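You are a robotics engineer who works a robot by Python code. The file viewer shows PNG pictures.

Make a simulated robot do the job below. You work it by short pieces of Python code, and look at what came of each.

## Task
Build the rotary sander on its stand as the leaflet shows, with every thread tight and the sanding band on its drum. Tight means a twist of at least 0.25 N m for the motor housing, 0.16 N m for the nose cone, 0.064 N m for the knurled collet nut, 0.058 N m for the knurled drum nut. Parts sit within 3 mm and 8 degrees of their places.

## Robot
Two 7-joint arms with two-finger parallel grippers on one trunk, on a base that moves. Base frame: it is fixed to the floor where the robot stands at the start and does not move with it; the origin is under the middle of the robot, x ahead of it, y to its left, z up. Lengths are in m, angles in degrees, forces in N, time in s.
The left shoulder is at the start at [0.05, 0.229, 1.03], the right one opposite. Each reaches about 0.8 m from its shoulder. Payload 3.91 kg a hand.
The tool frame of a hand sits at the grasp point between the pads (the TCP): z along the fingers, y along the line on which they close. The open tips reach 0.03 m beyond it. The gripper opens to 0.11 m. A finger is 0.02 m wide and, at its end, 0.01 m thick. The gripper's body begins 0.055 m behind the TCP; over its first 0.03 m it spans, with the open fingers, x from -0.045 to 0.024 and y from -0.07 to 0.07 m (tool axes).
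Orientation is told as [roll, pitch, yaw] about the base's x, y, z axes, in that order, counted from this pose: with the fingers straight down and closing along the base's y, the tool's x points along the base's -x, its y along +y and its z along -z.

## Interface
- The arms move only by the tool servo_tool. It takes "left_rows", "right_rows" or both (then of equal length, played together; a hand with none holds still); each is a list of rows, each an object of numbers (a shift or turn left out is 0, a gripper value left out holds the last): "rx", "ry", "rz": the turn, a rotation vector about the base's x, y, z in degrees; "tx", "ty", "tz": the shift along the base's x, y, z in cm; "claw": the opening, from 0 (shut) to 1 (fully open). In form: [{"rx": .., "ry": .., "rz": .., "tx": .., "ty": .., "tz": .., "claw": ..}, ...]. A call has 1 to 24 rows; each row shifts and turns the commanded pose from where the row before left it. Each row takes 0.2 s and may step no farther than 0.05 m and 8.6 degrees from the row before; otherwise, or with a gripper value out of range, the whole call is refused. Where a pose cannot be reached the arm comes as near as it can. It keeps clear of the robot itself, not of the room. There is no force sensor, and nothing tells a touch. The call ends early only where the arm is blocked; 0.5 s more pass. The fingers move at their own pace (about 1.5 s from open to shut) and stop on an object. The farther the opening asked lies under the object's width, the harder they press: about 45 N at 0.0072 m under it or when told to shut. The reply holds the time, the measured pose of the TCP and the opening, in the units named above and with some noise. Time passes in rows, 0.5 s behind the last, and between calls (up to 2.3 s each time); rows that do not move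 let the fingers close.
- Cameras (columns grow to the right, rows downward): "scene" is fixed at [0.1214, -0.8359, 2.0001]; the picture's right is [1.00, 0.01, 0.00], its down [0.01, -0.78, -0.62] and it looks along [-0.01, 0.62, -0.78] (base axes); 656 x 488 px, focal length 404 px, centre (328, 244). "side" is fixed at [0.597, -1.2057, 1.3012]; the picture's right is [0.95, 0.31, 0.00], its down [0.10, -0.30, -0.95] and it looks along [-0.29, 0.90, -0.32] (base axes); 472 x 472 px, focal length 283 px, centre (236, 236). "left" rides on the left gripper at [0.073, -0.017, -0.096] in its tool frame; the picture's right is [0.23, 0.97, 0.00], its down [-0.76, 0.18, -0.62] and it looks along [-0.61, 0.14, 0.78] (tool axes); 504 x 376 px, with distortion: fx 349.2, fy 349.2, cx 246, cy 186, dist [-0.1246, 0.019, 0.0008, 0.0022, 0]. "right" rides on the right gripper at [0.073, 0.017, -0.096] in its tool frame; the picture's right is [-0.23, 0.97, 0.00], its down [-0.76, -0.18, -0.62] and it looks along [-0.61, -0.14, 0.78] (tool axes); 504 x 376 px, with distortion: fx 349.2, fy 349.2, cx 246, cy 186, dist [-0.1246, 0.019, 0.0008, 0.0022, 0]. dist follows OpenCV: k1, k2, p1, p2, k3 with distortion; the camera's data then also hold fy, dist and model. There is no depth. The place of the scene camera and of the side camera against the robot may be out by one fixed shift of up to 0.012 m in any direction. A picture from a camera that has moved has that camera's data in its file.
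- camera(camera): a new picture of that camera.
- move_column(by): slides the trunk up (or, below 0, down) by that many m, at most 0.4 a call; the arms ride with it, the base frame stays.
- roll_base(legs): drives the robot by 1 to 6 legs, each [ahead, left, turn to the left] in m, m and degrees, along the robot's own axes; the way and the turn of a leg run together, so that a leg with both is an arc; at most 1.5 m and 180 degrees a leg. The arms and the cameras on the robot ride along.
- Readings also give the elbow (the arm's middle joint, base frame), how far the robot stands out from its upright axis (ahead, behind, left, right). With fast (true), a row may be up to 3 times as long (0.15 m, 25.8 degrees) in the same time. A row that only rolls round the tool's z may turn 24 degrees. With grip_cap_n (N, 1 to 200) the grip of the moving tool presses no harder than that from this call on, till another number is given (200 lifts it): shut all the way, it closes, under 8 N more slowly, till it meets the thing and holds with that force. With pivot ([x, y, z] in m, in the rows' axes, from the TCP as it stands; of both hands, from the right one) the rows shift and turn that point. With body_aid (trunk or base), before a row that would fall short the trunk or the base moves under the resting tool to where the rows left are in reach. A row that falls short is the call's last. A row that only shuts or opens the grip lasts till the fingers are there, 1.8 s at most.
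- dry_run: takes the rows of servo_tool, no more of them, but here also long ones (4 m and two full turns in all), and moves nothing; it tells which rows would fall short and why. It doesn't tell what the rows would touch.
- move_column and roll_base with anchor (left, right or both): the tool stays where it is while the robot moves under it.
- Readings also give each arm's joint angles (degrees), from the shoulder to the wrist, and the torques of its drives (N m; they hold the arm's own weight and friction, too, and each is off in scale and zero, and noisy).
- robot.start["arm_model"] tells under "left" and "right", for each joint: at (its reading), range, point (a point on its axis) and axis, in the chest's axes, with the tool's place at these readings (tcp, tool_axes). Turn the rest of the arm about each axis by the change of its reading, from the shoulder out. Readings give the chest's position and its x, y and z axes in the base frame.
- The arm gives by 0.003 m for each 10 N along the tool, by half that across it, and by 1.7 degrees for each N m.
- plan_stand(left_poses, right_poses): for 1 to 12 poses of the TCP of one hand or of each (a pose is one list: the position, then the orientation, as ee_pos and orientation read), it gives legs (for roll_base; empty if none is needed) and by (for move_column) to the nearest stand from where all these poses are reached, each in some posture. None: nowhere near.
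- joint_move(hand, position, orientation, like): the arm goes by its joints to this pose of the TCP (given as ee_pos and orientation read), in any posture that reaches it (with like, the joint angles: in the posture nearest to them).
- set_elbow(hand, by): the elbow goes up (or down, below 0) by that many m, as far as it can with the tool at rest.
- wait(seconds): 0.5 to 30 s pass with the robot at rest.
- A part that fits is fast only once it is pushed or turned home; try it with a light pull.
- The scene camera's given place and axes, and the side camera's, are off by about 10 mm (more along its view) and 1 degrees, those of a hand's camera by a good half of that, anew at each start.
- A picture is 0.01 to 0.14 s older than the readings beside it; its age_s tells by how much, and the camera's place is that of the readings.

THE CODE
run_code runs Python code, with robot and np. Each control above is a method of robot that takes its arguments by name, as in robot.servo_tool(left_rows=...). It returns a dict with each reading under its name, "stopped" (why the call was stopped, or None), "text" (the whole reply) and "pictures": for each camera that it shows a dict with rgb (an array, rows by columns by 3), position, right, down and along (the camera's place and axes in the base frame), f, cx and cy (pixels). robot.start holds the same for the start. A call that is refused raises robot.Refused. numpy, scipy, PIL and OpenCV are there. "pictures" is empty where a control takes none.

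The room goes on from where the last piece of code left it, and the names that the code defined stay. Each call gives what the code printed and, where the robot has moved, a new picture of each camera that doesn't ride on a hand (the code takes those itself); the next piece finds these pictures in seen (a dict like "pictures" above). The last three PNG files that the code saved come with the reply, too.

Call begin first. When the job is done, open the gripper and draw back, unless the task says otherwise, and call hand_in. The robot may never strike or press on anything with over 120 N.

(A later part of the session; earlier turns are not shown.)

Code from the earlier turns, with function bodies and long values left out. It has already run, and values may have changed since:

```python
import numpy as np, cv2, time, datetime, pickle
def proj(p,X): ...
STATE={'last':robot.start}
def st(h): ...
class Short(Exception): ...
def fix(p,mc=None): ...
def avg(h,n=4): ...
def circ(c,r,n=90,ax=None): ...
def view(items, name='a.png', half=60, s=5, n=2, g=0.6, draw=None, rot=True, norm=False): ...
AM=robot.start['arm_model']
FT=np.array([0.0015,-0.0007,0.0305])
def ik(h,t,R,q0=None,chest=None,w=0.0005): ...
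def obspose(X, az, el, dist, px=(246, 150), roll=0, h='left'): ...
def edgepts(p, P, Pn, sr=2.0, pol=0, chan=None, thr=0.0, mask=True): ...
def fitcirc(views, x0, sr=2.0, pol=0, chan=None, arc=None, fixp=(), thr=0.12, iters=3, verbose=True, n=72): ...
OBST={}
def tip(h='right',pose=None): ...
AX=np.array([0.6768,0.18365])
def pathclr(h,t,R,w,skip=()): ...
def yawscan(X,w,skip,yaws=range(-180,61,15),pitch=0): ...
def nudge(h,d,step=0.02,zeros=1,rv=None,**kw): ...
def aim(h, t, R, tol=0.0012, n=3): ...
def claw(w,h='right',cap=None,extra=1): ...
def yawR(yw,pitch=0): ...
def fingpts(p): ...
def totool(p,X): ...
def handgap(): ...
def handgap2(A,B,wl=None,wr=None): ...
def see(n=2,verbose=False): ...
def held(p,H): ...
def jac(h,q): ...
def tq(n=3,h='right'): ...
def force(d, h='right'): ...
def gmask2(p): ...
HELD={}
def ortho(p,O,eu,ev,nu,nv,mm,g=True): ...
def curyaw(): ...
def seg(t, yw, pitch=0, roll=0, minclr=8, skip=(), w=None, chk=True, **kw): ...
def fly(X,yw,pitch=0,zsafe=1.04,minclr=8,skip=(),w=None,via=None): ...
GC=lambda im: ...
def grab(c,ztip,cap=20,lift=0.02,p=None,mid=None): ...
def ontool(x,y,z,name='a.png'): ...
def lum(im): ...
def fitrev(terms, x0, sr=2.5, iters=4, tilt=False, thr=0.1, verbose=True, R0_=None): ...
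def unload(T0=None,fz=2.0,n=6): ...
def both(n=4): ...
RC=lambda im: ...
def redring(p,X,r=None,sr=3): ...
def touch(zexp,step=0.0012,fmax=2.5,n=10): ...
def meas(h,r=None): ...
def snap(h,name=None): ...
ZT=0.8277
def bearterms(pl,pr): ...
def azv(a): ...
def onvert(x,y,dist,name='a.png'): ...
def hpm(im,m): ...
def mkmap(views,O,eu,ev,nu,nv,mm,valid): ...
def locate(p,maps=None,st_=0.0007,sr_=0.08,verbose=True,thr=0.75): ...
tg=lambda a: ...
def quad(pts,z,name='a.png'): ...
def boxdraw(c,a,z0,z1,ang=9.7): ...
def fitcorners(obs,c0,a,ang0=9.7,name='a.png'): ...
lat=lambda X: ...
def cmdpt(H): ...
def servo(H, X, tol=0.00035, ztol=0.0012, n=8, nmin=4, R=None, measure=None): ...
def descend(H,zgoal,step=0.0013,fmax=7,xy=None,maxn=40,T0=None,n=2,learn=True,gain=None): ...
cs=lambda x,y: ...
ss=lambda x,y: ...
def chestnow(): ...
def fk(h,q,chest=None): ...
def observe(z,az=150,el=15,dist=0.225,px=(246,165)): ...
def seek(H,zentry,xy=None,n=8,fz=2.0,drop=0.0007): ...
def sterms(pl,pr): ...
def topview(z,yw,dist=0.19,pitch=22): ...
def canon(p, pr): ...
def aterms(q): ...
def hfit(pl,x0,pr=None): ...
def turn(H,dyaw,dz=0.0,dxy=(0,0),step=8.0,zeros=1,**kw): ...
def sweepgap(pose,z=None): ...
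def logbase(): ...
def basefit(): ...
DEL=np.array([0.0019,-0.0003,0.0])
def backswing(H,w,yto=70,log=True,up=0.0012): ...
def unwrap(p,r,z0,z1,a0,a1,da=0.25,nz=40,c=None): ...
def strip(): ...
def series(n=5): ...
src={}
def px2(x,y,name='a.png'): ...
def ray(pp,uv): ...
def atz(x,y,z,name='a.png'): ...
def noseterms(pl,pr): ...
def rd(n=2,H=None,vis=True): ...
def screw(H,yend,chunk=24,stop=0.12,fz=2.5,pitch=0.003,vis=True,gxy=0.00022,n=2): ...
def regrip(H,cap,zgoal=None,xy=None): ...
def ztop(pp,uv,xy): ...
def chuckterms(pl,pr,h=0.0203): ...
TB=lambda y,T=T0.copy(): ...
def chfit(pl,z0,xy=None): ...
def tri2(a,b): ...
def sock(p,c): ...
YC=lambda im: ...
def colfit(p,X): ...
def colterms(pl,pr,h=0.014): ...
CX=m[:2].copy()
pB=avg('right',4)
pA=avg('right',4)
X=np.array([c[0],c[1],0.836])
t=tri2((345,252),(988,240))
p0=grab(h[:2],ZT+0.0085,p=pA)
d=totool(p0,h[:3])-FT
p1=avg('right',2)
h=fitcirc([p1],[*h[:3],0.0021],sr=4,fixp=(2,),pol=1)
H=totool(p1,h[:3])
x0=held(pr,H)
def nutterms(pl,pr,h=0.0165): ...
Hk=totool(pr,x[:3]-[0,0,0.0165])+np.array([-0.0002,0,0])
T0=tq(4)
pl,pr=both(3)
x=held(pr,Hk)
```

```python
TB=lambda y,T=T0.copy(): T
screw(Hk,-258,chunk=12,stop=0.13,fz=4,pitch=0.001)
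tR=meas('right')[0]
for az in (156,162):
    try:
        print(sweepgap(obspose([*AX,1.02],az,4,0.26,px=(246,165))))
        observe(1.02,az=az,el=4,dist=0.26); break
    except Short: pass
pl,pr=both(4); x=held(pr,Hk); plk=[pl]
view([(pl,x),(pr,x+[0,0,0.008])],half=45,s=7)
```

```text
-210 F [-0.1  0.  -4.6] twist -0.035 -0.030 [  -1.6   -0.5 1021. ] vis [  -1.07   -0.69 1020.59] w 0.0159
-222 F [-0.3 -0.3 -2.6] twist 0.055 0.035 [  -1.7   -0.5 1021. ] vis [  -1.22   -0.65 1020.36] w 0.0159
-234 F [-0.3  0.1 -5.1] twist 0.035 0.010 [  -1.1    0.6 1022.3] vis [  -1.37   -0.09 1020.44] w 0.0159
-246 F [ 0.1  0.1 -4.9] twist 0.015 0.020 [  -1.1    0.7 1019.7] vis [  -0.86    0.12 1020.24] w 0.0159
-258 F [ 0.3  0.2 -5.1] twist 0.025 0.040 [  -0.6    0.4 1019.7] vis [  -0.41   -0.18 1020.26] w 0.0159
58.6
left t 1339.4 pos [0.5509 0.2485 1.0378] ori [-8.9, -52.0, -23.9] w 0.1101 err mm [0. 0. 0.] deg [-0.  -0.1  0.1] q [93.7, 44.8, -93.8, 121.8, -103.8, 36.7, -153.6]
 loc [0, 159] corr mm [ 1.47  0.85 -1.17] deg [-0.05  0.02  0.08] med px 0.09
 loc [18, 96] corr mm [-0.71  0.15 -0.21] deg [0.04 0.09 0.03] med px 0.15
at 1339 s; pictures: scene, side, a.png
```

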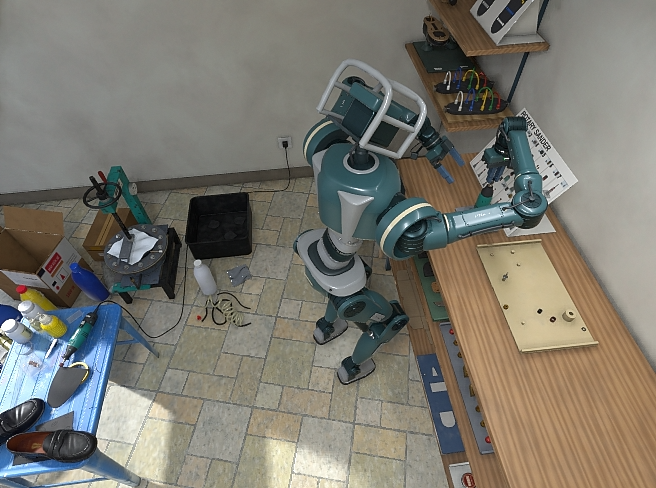

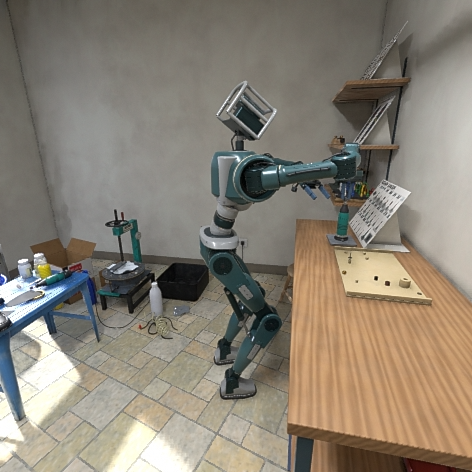

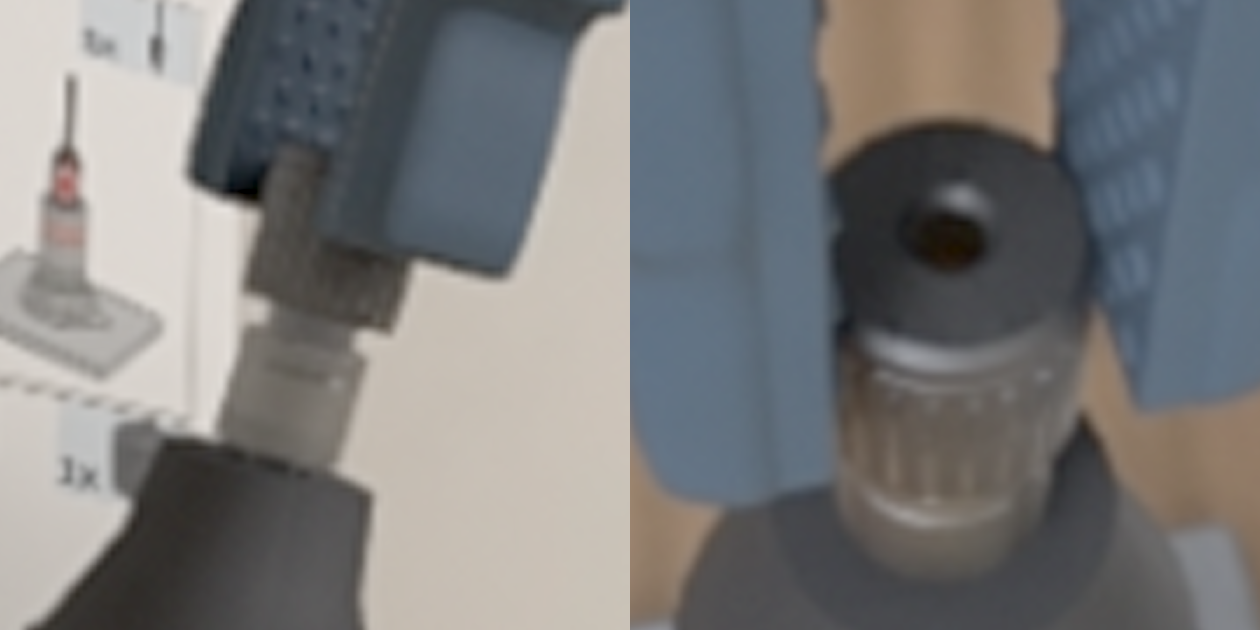

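```python
def edgez(pl,xy,z0,r,far=False,pol=1,sgn=-1,arc=55):
    x=np.array([*xy,z0])
    for it in range(3):
        P=circ(x,r,72); uv,N,E,ok=edgepts(pl,P,circ(x+[0,0,sgn*0.0003],r,72),2.5 if it==0 else 1.25,pol,None,0.1)
        c=fix(pl)['position']-x; a=np.abs((np.arange(72)*5-np.degrees(np.arctan2(c[1],c[0]))+180)%360-180); ok&=(a>180-arc) if far else (a<arc)
        U0=proj(fix(pl),P); U1=proj(fix(pl),P+[0,0,0.001])
        x[2]+=np.median(((uv-U0)*N).sum(1)[ok]/((U1-U0)*N).sum(1)[ok])*0.001
    return x[2]
print('nut bottom',edgez(pl,CX,1.0204,0.0083))
Hk=np.r_[FT[:2]+[0.0003,0.0002],Hk[2]]
backswing(Hk,0.028)
TB=basefit()
pl,pr=both(4); print('nut bottom',edgez(pl,CX,1.0204,0.0083))
regrip(Hk,30,zgoal=1.0202,xy=CX)
screw(Hk,-258,chunk=24,stop=0.12,fz=3,pitch=0.001)
pl,pr=both(4); x=held(pr,Hk); print('nut bottom',edgez(pl,CX,1.0196,0.0083)); plk.append(pl)
view([(q,np.array([*CX,1.02])) for q in plk],half=35,s=8)
```

```text
nut bottom 1.0206695072929672
-258 [12.14  0.54  9.62 -0.98 -0.25 -0.01  0.08] [  1.   -2.  947.5] [99.8, 26.3, -86.7, 82.9, -82.3, 98.4, 165.5]
-210 [11.88  0.71  9.43 -0.56 -0.26 -0.06  0.12] [  3.1  -0.5 948.4] [98.5, 26.3, -84.6, 82.8, -83.4, 99.8, 117.4]
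-162 [12.02  0.71  9.62 -0.53 -0.27  0.01  0.1 ] [  0.8  -0.6 947.5] [97.3, 26.3, -82.8, 82.7, -84.4, 100.9, 69.3]
-114 [12.26  0.24  9.68 -0.54 -0.26 -0.02  0.12] [  0.4   1.2 948.9] [96.6, 25.9, -82.3, 82.4, -85.1, 101.4, 21.4]
-66 [12.2   0.63  9.7  -0.68 -0.25 -0.03  0.11] [ -1.4   0.9 948.7] [95.8, 25.8, -81.1, 82.6, -86.2, 102.2, -26.3]
-18 [12.08  0.24  9.57 -0.1  -0.22 -0.05  0.09] [ -1.9   0.5 948.7] [95.1, 25.6, -80.0, 82.7, -87.1, 102.8, -74.3]
30 [11.84 -0.14  9.38 -0.42 -0.24 -0.06  0.11] [ -1.8  -0.7 947.4] [94.4, 25.7, -79.1, 83.1, -87.7, 103.1, -122.1]
70 [11.82  0.46  9.57 -0.24 -0.22 -0.02  0.1 ] [ -1.4  -2.  950.1] [94.0, 25.9, -78.4, 83.2, -88.0, 103.5, -162.1]
 loc [0, 163] corr mm [ 1.25  1.01 -1.22] deg [-0.05  0.02  0.08] med px 0.1
 loc [35, 57] corr mm [ 0.18  0.79 -0.84] deg [0.04 0.01 0.07] med px 0.14
nut bottom 1.0206705343167386
 regrip err [ 0.91  0.82 -0.36]
 regrip err [-0.51  0.72  0.17]
 regrip err [-0.22 -0.37 -0.02]
70 F [-0.1 -0.1  0.1] twist -0.024 -0.039 [   1.6    1.5 1019.6] vis [  -0.24    0.27 1019.82] w 0.016
46 F [-0.1  0.2 -2.4] twist 0.026 0.001 [  -0.1    1.3 1020.1] vis [  -0.47    1.08 1019.92] w 0.016
22 F [-0.1 -0.  -2.4] twist 0.016 -0.004 [  -0.3    1.  1020.1] vis [  -0.82    1.05 1019.84] w 0.016
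-2 F [ 0.   0.1 -3. ] twist 0.036 0.011 [   0.2    1.6 1020.7] vis [  -0.12    0.93 1019.69] w 0.016
-26 F [-0.   0.3 -3.5] twist 0.046 0.026 [   0.4    1.9 1020.6] vis [  -0.04    1.2  1019.56] w 0.016
-50 F [-0.6  0.4 -3.3] twist 0.016 -0.014 [  -0.3    1.2 1019.4] vis [  -1.      1.12 1019.37] w 0.016
-74 F [-0.2  0.2 -0.7] twist 0.036 -0.004 [  -0.4    1.3 1019.3] vis [  -0.97    1.3  1019.39] w 0.016
-98 F [ 0.1  0.2 -3.1] twist -0.004 -0.009 [   0.4    2.3 1020.2] vis [   0.19    1.31 1019.33] w 0.016
-122 F [-0.1  0.7 -2.9] twist 0.026 -0.014 [   0.2    2.7 1020.2] vis [  -0.1     2.11 1020.33] w 0.016
-146 F [-0.3  0.1 -3.1] twist 0.016 -0.004 [   0.     2.  1020.1] vis [   0.24    1.3  1019.88] w 0.016
-170 F [-0.1  0.3 -5. ] twist -0.024 -0.004 [   1.    -0.  1020.1] vis [   0.74    0.7  1019.92] w 0.016
-194 F [-0.   0.4 -3.3] twist -0.034 -0.014 [   1.3    0.2 1020. ] vis [   0.94    0.51 1019.45] w 0.016
-218 F [-0.2 -0.  -3.4] twist 0.026 0.016 [   0.2    0.9 1019.8] vis [  -0.04    0.03 1019.19] w 0.016
-242 F [ 0.1  0.1 -3.2] twist 0.036 0.021 [   0.     0.5 1019.7] vis [  -0.09   -0.18 1019.12] w 0.016
-258 F [ 0.   0.1 -0.3] twist -0.034 -0.044 [   0.7    1.2 1019.6] vis [   0.64    0.31 1019.12] w 0.016
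 loc [0, 162] corr mm [ 1.24  0.94 -1.22] deg [-0.04  0.03  0.08] med px 0.09
 loc [19, 95] corr mm [-0.31  0.96  0.01] deg [ 0.07  0.05 -0.01] med px 0.14
nut bottom 1.0198249429729098
at 1379 s; pictures: scene, side, a.png
```

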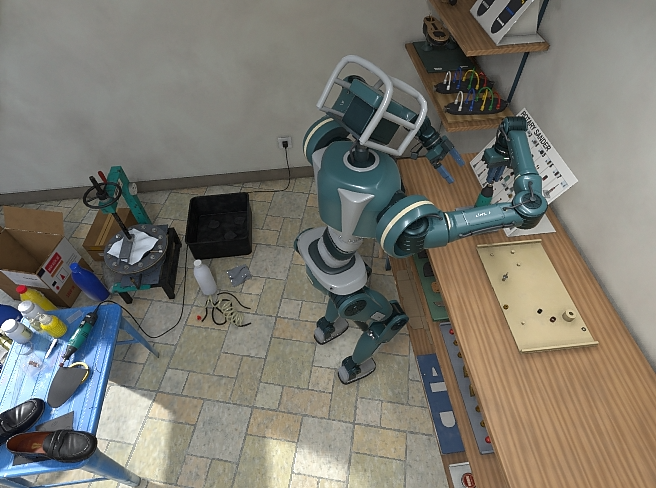

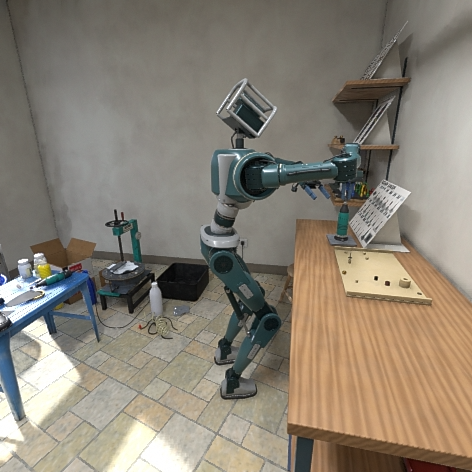

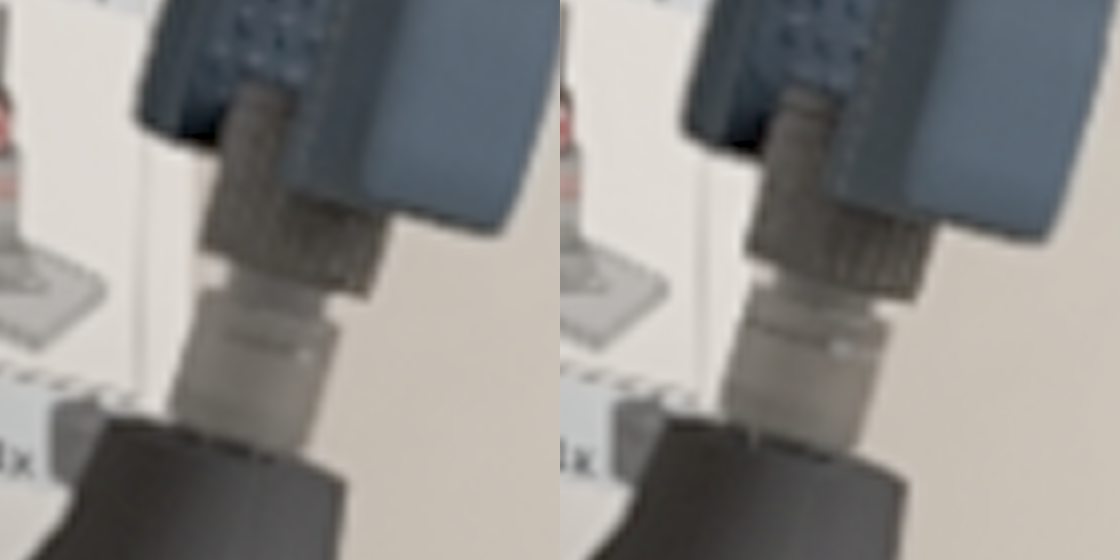

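```python
def nutsweep(H,zg,cap=30,w=0.028,chunk=24,stop=0.10,xy=None,yend=-258,fz=3,zb=None,r=0.0083):
    backswing(H,w,log=False)
    regrip(H,cap,zgoal=zg,xy=xy)
    res=screw(H,yend,chunk=chunk,stop=stop,fz=fz,pitch=0.001,gxy=0.0004)
    pl,pr=both(4); print('nut bottom',edgez(pl,CX,zb or zg,r)); plk.append(pl); return res
nutsweep(Hk,1.0193,xy=CX,chunk=16)
view([(q,np.array([*CX,1.02])) for q in plk[-2:]],half=35,s=8)
```

```text
regrip err [-0.97  0.25 -0.85]
 regrip err [-0.18 -0.1   0.09]
70 F [-0.  -0.   0.2] twist -0.034 -0.014 [   0.5    0.1 1020.1] vis [   0.06   -0.25 1019.04] w 0.0162
54 F [-0.1 -0.1 -2.3] twist -0.044 -0.009 [   0.2    0.2 1018.8] vis [  -0.77    0.01 1019.08] w 0.0162
38 F [ 0.2  0.1 -2.5] twist 0.046 0.026 [   1.2    1.1 1018.8] vis [  -0.3     0.6  1019.09] w 0.0162
22 F [-0.   0.1 -4.5] twist 0.006 -0.014 [   0.8    1.2 1018.8] vis [  -0.77    0.76 1019.14] w 0.0162
6 F [-0.2 -0.1 -0.1] twist 0.036 0.016 [   0.3   -0.  1019.5] vis [  -0.89    0.56 1018.94] w 0.0162
-10 F [-0.3  0.  -4.3] twist 0.046 0.011 [   0.1   -0.2 1018.7] vis [  -0.14    0.56 1018.81] w 0.0162
-26 F [-0.   0.2 -4.2] twist 0.056 0.001 [  -0.2    0.8 1018.9] vis [  -0.84    1.02 1018.7 ] w 0.0162
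-42 F [ 0.1  0.2 -3.2] twist -0.004 -0.024 [   0.6    0.6 1018.9] vis [  -0.06    0.37 1018.54] w 0.0162
-58 F [-0.   0.  -3.2] twist 0.036 0.031 [   0.4    1.2 1018.9] vis [  -0.41    1.08 1018.38] w 0.0161
-74 F [-0.1  0.1 -3.1] twist -0.014 0.001 [   0.     1.2 1018.8] vis [  -0.8     1.31 1018.4 ] w 0.0161
-90 F [-0.3 -0.  -3.1] twist 0.006 0.011 [  -0.6   -1.4 1019.1] vis [  -0.99    0.01 1018.2 ] w 0.0156
-107 F [-0.2  0.4 -3.6] twist 0.026 -0.009 [  -1.2    1.  1018.6] vis [  -1.03    1.2  1018.31] w 0.0156
-122 F [-0.4 -0.  -3.6] twist 0.036 0.021 [  -1.1    0.  1018.7] vis [  -0.75   -0.04 1018.61] w 0.0156
-138 F [ 0.2 -0.  -3.3] twist 0.016 0.016 [   0.    -0.6 1018.6] vis [  -0.03   -0.19 1018.76] w 0.0156
-154 F [-0.3  0.1 -3.5] twist 0.016 -0.009 [  -0.4   -0.2 1018.6] vis [  -0.44    0.08 1019.05] w 0.0156
-170 F [ 0.1 -0.1 -3.3] twist 0.026 0.001 [   0.3   -0.4 1018.5] vis [   0.06   -0.04 1018.7 ] w 0.0156
-186 F [-0.   0.3 -3.6] twist -0.064 -0.049 [  -1.8   -0.1 1018.8] vis [  -0.26    0.48 1018.52] w 0.0156
-202 F [-0.1  0.1 -3. ] twist 0.016 0.031 [  -1.8   -0.  1018.7] vis [  -0.45    0.01 1018.29] w 0.0156
-218 F [ 0.  -0.  -0.3] twist 0.036 -0.004 [  -1.6   -0.4 1018.7] vis [  -0.43   -0.26 1018.18] w 0.0156
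-234 F [-0.   0.1 -2.7] twist -0.024 -0.009 [  -1.9   -0.1 1018.7] vis [  -0.48   -0.24 1018.21] w 0.0156
-250 F [-0.1  0.1 -2.9] twist 0.006 -0.004 [  -1.4   -0.2 1018.6] vis [  -0.19   -0.23 1017.94] w 0.0156
-258 F [-0.2 -0.6 -2.4] twist 0.036 0.011 [  -1.5   -0.  1018.6] vis [  -0.53   -0.15 1017.99] w 0.0156
 loc [0, 160] corr mm [ 1.21  0.95 -1.17] deg [-0.04  0.02  0.09] med px 0.09
 loc [21, 99] corr mm [ 0.29  1.01 -0.36] deg [ 0.05  0.08 -0.03] med px 0.14
nut bottom 1.0188511212719709
at 1419 s; pictures: scene, side, a.png
```

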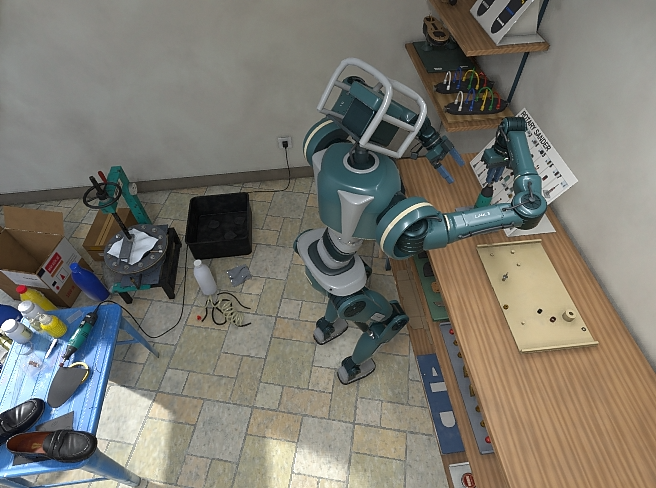

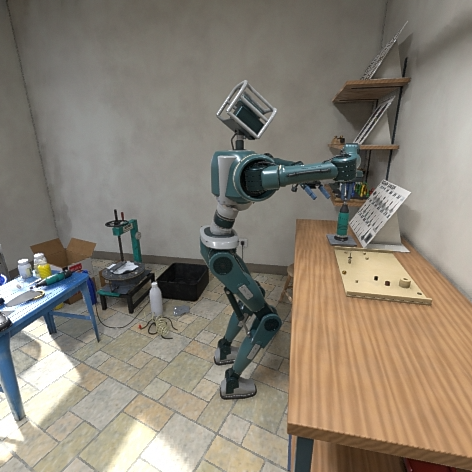

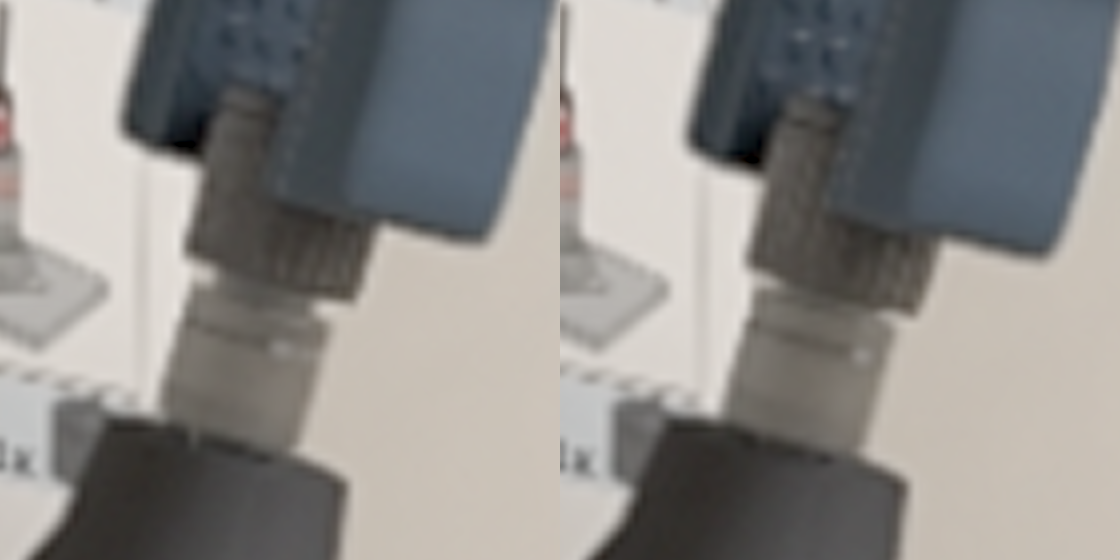

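```python
nutsweep(Hk,1.0184,xy=CX,chunk=14)
view([(q,np.array([*CX,1.02])) for q in plk[-2:]],half=35,s=8)
```

```text
regrip err [ 0.23  0.03 -0.21]
70 F [-0.1 -0.  -0.1] twist -0.024 -0.019 [   0.5    1.9 1018.6] vis [  -0.41    0.21 1018.77] w 0.0159
56 F [-0.3 -0.7 -2.6] twist 0.036 0.006 [   0.4   -0.2 1019.1] vis [  -0.53   -0.45 1018.75] w 0.0158
42 F [ 0.1  0.  -4.5] twist 0.056 0.016 [  -0.1   -0.1 1018.6] vis [  -0.76    0.17 1018.51] w 0.0157
28 F [-0.1  0.  -2.7] twist 0.036 0.011 [   0.2   -0.4 1018.6] vis [  -0.54    0.11 1018.63] w 0.0157
14 F [-0.4 -0.  -4.7] twist 0.016 -0.004 [  -0.1   -0.6 1018.5] vis [  -0.76   -0.03 1018.47] w 0.0157
0 F [ 0.2 -0.  -4.7] twist 0.026 -0.004 [  -0.4   -0.3 1018.5] vis [  -0.28   -0.11 1018.56] w 0.0157
-14 F [-0.4  0.  -3.1] twist 0.006 -0.014 [  -0.9   -0.1 1017. ] vis [  -0.67   -0.17 1018.34] w 0.0157
-28 F [-0.1  0.2 -3.5] twist 0.036 0.011 [  -1.    0. 1017.] vis [  -0.7     0.13 1018.22] w 0.0157
-42 F [-0.2 -0.  -3.7] twist -0.024 -0.024 [   0.3    1.4 1018. ] vis [  -0.35    0.76 1018.18] w 0.0156
-56 F [ 0.2  0.  -0.8] twist 0.016 -0.019 [   0.9    0.8 1018. ] vis [   0.15    0.51 1018.04] w 0.0156
-70 F [ 0.1  0.4 -2.9] twist -0.024 -0.004 [   0.8    2.4 1018.5] vis [   0.03    1.47 1018.1 ] w 0.0156
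-84 F [-0.1  0.  -3.2] twist -0.014 -0.009 [   0.6    0.  1018.7] vis [   0.04    0.81 1017.91] w 0.0156
-98 F [-0.3  0.2 -2.9] twist 0.006 0.001 [   0.4    0.2 1018.7] vis [  -0.18    0.78 1017.91] w 0.0156
-112 F [-0.1  0.1 -3.1] twist 0.016 0.016 [   0.9    0.1 1018.6] vis [   0.49    0.8  1018.43] w 0.0156
-126 F [-0.2  0.2 -3. ] twist 0.006 0.016 [   0.8    0.1 1018.6] vis [   0.26    0.47 1018.86] w 0.0156
-140 F [-0.2  0.2 -2.9] twist 0.026 0.001 [   0.7   -0.  1018.5] vis [   0.41    0.45 1018.72] w 0.0156
-154 F [-0.   0.  -2.8] twist -0.014 -0.019 [   0.3   -0.5 1019. ] vis [   0.65   -0.47 1018.69] w 0.0156
-168 F [ 0.2 -0.7 -4.8] twist -0.014 0.006 [   1.2   -0.8 1017.9] vis [   1.1    -1.24 1018.39] w 0.0156
-182 F [ 0.   0.2 -2.9] twist -0.014 -0.004 [   0.8   -0.  1018.3] vis [   1.06   -0.69 1018.59] w 0.0156
-196 F [ 0.1  0.  -0.3] twist 0.016 -0.024 [  -0.     0.5 1017.4] vis [   0.84    0.18 1018.29] w 0.0156
-210 F [-0.1 -0.1 -2.7] twist -0.054 -0.049 [   1.5   -1.  1018.2] vis [   0.57   -0.48 1018.07] w 0.0156
-224 F [ 0.2  0.4 -4.7] twist 0.026 0.011 [   1.1    0.1 1018.6] vis [  -0.12   -0.41 1018.  ] w 0.0156
-238 F [-0.2 -1.1 -3.1] twist 0.006 -0.004 [   0.2   -0.8 1017.8] vis [   0.07   -1.45 1017.82] w 0.0156
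-252 F [-0.1 -0.3 -0.2] twist 0.026 -0.004 [   0.6   -0.7 1017.7] vis [   0.24   -1.55 1017.78] w 0.0156
-258 F [-0.   0.  -3.8] twist -0.024 -0.004 [   0.4   -0.6 1017.7] vis [   0.14   -1.43 1017.82] w 0.0156
 loc [0, 162] corr mm [ 1.19  0.89 -1.2 ] deg [-0.05  0.03  0.09] med px 0.1
 loc [23, 98] corr mm [-0.58  0.77  0.76] deg [0.07 0.03 0.03] med px 0.14
nut bottom 1.017672758414078
at 1463 s; pictures: scene, side, a.png
```

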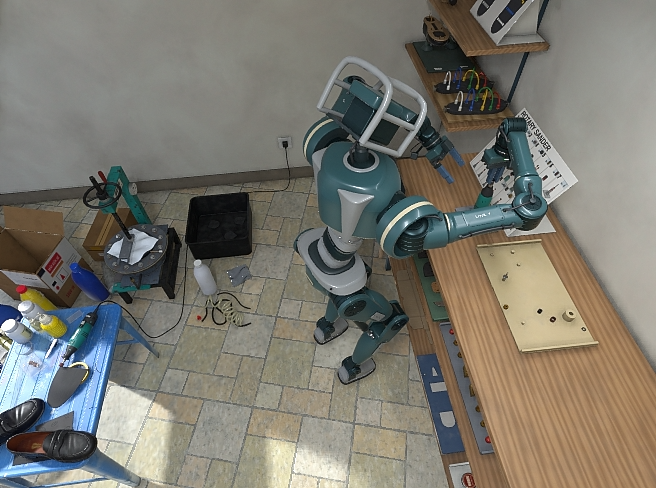

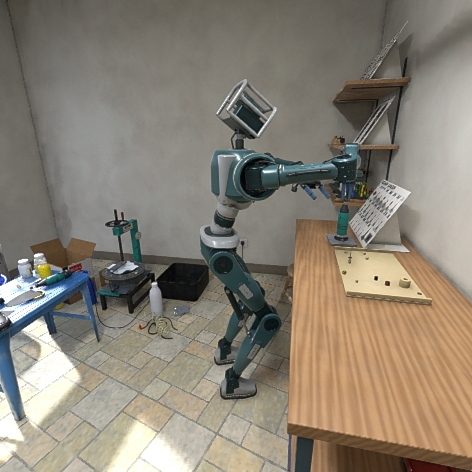

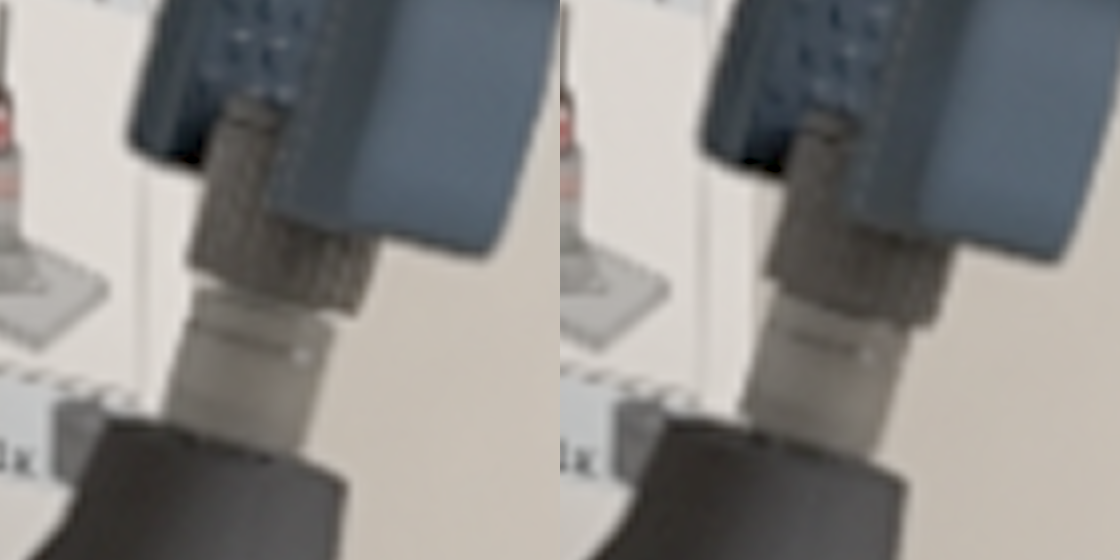

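```python
nutsweep(Hk,1.0177,xy=CX,chunk=8,cap=40,stop=0.12,yend=-130,fz=3)
view([(q,np.array([*CX,1.02])) for q in plk[-2:]],half=35,s=8)
```

```text
regrip err [-0.19  0.46  0.43]
70 F [ 0.  -0.1  0.2] twist -0.034 -0.019 [   0.7   -0.3 1017.5] vis [   0.34   -0.76 1017.14] w 0.0159
62 F [0.2 0.8 0.1] twist -0.014 -0.014 [   0.6    0.3 1017.5] vis [   0.32   -0.05 1017.13] w 0.0159
54 F [-0.1 -0.2 -2.3] twist 0.036 0.016 [  -0.2    0.2 1016.7] vis [  -0.56   -0.24 1017.18] w 0.0159
46 F [-0.1  0.  -2.4] twist -0.004 -0.024 [  -0.5    0.2 1016.7] vis [  -0.59   -0.2  1017.16] w 0.0159
38 F [ 0.1 -0.1 -2.9] twist 0.016 0.001 [  -0.4    0.2 1016.6] vis [  -0.98   -0.02 1017.01] w 0.0159
30 F [ 0.2  0.  -4.6] twist 0.016 0.001 [   0.     0.4 1016.4] vis [  -0.48    0.3  1017.01] w 0.0159
22 F [ 0.2 -0.3 -2.7] twist 0.006 0.011 [   1.1   -1.  1019.1] vis [  -0.06   -0.11 1017.17] w 0.0159
14 F [ 0.5  0.1 -3. ] twist 0.006 0.001 [   1.7   -0.9 1019.1] vis [   0.36   -0.01 1016.89] w 0.0158
6 F [ 0.  -0.1 -2.8] twist 0.016 0.011 [   1.4   -0.9 1019. ] vis [   0.38    0.03 1017.  ] w 0.0158
-2 F [ 0.1 -0.3 -3. ] twist 0.006 -0.004 [   1.1   -1.3 1019. ] vis [   0.16   -0.29 1016.93] w 0.0158
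-10 F [-0.4 -0.1 -5. ] twist 0.026 0.006 [   0.8   -1.1 1019. ] vis [   0.22   -0.29 1016.9 ] w 0.0158
-18 F [ 0.  -0.1 -3.4] twist 0.016 0.016 [   0.7   -1.2 1019. ] vis [   0.13   -0.2  1016.96] w 0.0158
-26 F [ 0.2 -0.2 -0.5] twist 0.036 0.001 [   1.1   -1.3 1019. ] vis [   0.46   -0.44 1016.85] w 0.0158
-34 F [ 0.1  0.3 -2.5] twist -0.004 -0.029 [   1.1   -0.9 1018.9] vis [   0.22   -0.12 1016.75] w 0.0158
-42 F [-0.   0.  -2.8] twist 0.016 0.011 [   0.7   -0.9 1018.9] vis [  -0.29   -0.19 1016.68] w 0.0158
-50 F [-0.1  0.2 -2.8] twist -0.004 0.001 [   0.5   -1.  1018.9] vis [  -0.32   -0.05 1016.63] w 0.0158
-58 F [ 0.1  0.2 -2.7] twist 0.026 -0.004 [  -0.2   -0.5 1017.1] vis [  -0.44   -0.09 1016.55] w 0.0158
-66 F [ 0.1  0.2 -3. ] twist -0.014 -0.014 [  -0.3   -0.4 1017.1] vis [  -0.78    0.08 1016.57] w 0.0158
-74 F [ 0.   0.2 -3.1] twist 0.016 0.016 [  -0.7   -0.4 1017. ] vis [  -0.99    0.21 1016.67] w 0.0158
-82 F [ 0.   0.  -3.2] twist 0.026 -0.004 [  -0.4   -0.7 1017. ] vis [  -0.54    0.11 1016.59] w 0.0158
-90 F [ 0.2  0.3 -3.2] twist 0.006 -0.004 [  -0.     0.9 1016.2] vis [  -0.04    0.34 1016.56] w 0.0158
-98 F [-0.1  0.  -0.6] twist -0.004 -0.009 [  -1.     1.3 1017. ] vis [  -0.1   -0.3 1016.7] w 0.0158
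-106 F [-0.2  0.2 -2.8] twist 0.036 0.001 [  -0.9   -1.3 1017.1] vis [  -0.39   -0.2  1016.68] w 0.0158
-114 F [-0.4 -0.  -3.1] twist 0.006 -0.004 [  -1.1   -1.2 1017.1] vis [  -0.25   -0.06 1017.02] w 0.0158
-122 F [-0.3  0.1 -5.3] twist -0.004 0.006 [  -1.2   -1.  1017.1] vis [  -0.53   -0.1  1017.15] w 0.0158
-130 F [-0.   0.1 -3.2] twist -0.034 -0.024 [  -0.7   -1.2 1017.1] vis [   0.04   -0.09 1017.34] w 0.0158
 loc [0, 156] corr mm [ 1.19  0.92 -1.22] deg [-0.04  0.02  0.08] med px 0.09
 loc [35, 0] corr mm [-0.18 -0.96  0.19] deg [-0.04  0.01  0.04] med px 0.16
nut bottom 1.0175204628319914
at 1504 s; pictures: scene, side, a.png
```

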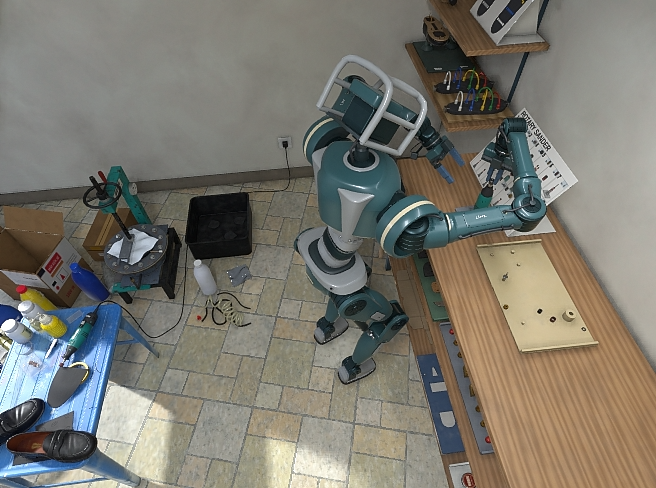

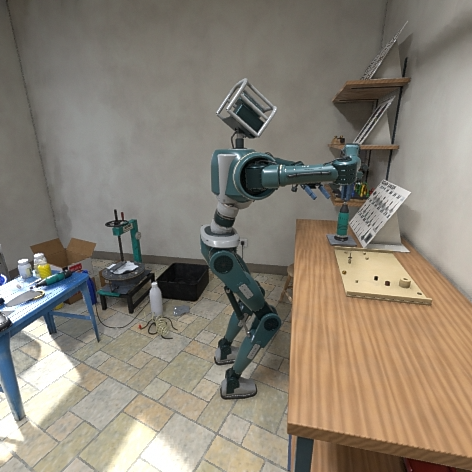

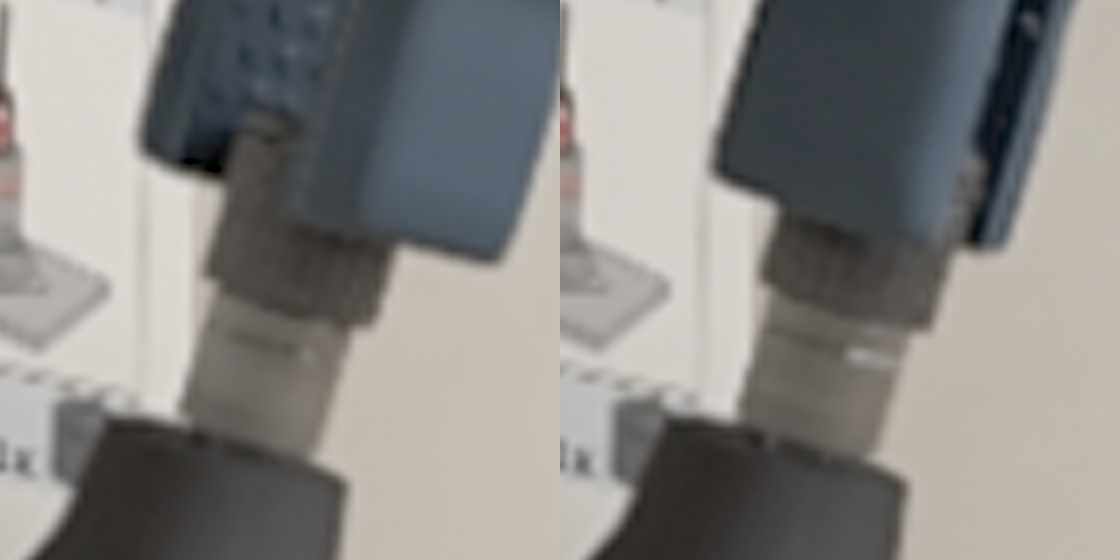

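```python
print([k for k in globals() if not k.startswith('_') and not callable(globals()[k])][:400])
for i in range(4):
    nudge('right',[0,0,-0.0014]); F,tw=rd(2,Hk,vis=False)
    if F[2]<-14: break
A=[]
for i in range(5):
    turn(Hk-DEL,-8,zeros=0); F,tw=rd(2,Hk,vis=False); A.append(tw)
print(np.mean(A))
nudge('right',[0,0,0.005]); rd(2,Hk)
print(src['handmodel']); print(src.get('handgap2')); print(src.get('ik')); print(src.get('mv')); print(src.get('obspose'))
```

```text
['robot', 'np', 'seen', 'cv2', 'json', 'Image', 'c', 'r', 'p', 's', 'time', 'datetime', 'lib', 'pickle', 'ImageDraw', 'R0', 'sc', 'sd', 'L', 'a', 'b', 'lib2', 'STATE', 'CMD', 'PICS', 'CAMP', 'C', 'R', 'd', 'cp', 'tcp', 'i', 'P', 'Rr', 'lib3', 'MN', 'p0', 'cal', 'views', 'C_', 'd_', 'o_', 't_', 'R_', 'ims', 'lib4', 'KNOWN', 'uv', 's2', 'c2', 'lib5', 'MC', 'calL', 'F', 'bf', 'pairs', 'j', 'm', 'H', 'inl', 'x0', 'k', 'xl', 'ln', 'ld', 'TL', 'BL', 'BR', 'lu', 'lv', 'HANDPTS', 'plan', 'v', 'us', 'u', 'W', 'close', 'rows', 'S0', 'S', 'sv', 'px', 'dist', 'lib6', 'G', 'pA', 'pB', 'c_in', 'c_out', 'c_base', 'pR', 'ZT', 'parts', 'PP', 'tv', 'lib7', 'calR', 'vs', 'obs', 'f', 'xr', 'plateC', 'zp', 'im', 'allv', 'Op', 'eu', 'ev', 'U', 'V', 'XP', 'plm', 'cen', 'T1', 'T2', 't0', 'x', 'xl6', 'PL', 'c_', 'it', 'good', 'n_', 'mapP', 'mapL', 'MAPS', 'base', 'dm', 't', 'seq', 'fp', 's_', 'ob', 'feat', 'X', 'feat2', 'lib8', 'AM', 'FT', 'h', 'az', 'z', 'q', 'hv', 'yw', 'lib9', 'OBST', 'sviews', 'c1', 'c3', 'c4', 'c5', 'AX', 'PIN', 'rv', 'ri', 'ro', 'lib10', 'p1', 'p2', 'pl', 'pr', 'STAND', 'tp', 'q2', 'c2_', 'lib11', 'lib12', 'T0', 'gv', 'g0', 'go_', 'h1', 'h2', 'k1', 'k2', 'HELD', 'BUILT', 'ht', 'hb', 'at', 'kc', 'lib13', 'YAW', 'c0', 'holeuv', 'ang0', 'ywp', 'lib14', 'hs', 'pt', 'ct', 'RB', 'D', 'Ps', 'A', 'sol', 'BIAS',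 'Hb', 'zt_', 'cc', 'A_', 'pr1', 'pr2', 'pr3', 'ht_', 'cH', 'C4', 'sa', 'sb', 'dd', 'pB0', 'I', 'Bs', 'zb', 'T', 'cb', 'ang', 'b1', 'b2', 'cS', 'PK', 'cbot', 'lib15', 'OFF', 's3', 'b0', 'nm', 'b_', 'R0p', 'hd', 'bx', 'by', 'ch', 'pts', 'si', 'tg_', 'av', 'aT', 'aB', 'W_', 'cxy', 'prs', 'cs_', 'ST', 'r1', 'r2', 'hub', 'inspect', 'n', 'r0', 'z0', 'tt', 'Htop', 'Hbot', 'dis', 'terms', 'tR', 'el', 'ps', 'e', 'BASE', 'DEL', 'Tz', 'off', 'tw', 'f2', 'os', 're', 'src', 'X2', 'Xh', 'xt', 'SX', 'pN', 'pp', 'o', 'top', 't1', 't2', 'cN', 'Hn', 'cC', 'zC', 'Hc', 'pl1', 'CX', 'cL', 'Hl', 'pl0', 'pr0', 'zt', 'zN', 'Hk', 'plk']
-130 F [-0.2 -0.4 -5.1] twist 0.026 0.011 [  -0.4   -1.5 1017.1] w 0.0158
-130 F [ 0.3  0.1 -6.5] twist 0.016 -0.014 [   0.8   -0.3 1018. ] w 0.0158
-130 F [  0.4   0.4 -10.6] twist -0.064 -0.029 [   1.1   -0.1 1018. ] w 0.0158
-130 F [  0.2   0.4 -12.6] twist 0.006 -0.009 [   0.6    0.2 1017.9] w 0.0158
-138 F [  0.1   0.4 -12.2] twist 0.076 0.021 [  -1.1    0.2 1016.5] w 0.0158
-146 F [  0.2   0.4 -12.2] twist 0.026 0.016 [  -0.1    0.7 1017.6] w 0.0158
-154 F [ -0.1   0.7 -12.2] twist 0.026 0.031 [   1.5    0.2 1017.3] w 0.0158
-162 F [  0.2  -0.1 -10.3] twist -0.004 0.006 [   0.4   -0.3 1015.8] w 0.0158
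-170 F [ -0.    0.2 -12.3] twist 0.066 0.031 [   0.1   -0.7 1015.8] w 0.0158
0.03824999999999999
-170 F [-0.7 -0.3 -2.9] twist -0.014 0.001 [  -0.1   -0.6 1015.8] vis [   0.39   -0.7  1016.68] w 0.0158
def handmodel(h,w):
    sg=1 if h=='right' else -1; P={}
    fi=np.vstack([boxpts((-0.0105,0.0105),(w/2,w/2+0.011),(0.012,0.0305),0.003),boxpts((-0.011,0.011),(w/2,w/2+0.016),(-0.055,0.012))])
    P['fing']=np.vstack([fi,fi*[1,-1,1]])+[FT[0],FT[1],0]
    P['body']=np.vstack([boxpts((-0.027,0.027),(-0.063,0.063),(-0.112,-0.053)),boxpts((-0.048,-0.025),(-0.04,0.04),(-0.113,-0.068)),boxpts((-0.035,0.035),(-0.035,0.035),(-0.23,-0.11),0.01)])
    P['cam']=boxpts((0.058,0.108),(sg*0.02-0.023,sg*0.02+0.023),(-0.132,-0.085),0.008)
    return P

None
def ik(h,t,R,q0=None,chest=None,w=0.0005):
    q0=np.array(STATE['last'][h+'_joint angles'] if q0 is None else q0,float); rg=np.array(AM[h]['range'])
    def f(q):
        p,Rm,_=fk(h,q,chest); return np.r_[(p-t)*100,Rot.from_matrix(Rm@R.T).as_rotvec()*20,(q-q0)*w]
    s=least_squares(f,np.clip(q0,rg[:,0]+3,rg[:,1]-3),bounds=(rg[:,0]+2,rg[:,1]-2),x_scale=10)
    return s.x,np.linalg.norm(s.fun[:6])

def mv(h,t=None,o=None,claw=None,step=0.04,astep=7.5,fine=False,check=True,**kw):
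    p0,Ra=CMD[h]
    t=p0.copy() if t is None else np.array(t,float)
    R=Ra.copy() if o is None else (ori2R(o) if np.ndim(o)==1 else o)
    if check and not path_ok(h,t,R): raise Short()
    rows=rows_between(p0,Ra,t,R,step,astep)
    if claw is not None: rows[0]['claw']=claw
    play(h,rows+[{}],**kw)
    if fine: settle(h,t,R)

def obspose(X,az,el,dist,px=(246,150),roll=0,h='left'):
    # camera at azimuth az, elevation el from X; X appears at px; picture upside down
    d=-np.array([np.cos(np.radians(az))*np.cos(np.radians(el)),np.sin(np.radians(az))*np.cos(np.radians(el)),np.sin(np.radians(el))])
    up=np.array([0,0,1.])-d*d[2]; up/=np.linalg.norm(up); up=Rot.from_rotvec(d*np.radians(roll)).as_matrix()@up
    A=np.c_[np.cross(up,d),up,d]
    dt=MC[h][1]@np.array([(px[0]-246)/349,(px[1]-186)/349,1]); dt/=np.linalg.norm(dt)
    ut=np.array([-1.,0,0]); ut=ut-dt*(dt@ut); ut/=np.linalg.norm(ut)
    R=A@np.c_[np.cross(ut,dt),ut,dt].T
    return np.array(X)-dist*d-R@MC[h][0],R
at 1515 s; pictures: scene, side
```

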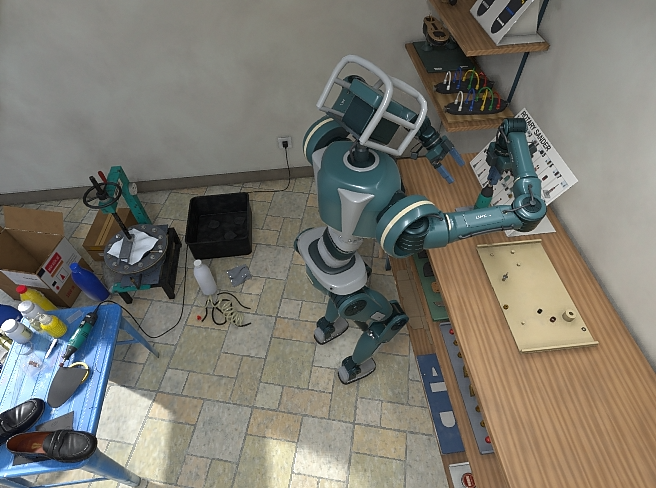

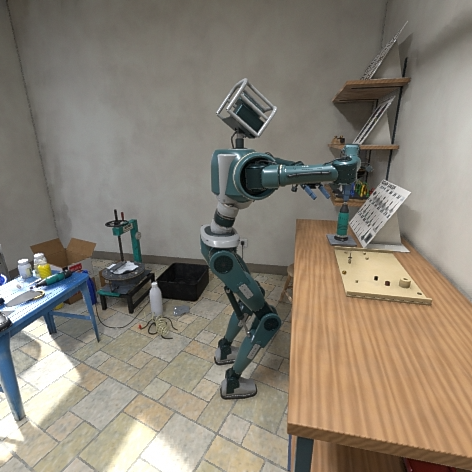

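```python
def sideR(az,th):
    a,t=np.radians(az),np.radians(th)
    z=np.array([-np.cos(a)*np.cos(t),-np.sin(a)*np.cos(t),np.sin(t)]); x=np.array([np.cos(a)*np.sin(t),np.sin(a)*np.sin(t),np.cos(t)])
    return np.c_[x,np.cross(z,x),z]
CORN=np.array([-0.010,0,0.030])
sc_=seen['scene']
def scene_z(u,v,z,cam=sc_):
    d=np.array(cam['along'])+(u-cam['cx'])/cam['f']*np.array(cam['right'])+(v-cam['cy'])/cam['f']*np.array(cam['down']); o=np.array(cam['position']); return o+d*(z-o[2])/d[2]
print('table edge',[scene_z(u,v,0.8215).round(3) for u,v in [(399,160),(410,215),(445,310),(500,485),(470,152)]])
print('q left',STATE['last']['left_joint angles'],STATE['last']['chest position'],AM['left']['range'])
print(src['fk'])
for az in (130,150,170,190):
  for th in (25,33):
    R=sideR(az,th); t=np.array([*CX,1.0115])-R@CORN
    best=[]
    for q0 in ([93,45,-94,120,-100,36,20],[40,45,-40,100,-100,-60,20],[40,45,-40,100,60,60,-120],[30,30,-30,110,0,-60,0],[30,60,-30,110,100,60,-90],[10,30,0,100,0,60,90]):
        q,e=ik('left',t,R,q0)
        if e<0.02: 
            pts_=fk('left',q)[2]; best.append(q.round(0))
    print(az,th,t.round(3),'wrist',(t-0.19*R[:,2]).round(3))
    for q in best: print('    ',q)
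```

```text
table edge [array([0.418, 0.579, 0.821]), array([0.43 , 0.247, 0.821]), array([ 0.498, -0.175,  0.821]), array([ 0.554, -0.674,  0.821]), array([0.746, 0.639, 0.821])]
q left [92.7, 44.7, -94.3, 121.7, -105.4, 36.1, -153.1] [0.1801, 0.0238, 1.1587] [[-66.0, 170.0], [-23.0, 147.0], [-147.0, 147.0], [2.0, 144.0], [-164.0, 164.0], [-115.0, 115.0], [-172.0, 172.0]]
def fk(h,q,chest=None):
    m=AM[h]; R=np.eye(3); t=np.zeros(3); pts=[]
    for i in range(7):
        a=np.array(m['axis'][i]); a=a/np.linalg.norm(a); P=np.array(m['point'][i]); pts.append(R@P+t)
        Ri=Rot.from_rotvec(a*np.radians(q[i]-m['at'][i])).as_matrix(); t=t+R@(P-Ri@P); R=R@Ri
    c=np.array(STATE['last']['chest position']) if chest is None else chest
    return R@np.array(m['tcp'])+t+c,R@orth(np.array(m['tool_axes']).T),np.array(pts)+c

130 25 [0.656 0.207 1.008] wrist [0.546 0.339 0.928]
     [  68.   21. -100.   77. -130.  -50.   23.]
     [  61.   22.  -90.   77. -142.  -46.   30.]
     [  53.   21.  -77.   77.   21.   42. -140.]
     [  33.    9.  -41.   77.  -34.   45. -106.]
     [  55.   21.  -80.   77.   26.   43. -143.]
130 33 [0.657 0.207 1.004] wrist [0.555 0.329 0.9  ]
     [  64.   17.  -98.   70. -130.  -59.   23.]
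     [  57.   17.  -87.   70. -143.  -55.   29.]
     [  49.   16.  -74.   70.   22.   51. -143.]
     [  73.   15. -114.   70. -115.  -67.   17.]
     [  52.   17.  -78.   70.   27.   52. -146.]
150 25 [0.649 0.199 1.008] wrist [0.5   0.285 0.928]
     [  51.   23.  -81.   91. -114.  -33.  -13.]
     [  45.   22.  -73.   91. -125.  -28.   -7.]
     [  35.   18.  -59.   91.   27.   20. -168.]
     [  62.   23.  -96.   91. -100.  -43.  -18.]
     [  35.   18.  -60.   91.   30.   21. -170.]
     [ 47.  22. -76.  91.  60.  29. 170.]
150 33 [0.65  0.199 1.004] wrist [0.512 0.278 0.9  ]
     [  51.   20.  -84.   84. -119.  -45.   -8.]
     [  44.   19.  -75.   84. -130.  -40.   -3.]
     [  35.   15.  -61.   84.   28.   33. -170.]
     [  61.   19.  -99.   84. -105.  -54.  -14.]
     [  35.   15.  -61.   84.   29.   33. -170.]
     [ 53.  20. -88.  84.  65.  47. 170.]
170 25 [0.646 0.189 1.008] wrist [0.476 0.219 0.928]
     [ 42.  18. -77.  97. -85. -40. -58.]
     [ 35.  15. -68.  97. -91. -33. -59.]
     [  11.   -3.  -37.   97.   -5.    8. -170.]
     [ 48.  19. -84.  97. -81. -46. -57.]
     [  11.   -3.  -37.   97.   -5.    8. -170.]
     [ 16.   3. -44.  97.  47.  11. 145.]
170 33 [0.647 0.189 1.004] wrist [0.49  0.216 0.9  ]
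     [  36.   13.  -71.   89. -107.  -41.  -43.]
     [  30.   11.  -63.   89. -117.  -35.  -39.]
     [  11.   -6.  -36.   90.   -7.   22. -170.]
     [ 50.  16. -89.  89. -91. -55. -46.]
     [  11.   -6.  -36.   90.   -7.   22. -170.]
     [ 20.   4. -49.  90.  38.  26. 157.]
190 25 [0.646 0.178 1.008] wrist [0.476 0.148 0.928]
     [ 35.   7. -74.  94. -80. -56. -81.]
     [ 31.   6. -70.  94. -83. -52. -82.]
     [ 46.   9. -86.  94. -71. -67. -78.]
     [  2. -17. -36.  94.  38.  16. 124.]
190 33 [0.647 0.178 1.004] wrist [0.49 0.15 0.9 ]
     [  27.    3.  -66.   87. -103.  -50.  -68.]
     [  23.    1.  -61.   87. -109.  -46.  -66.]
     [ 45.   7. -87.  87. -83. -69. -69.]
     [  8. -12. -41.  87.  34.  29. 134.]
at 1515 s; pictures: none, as the robot has not moved
```

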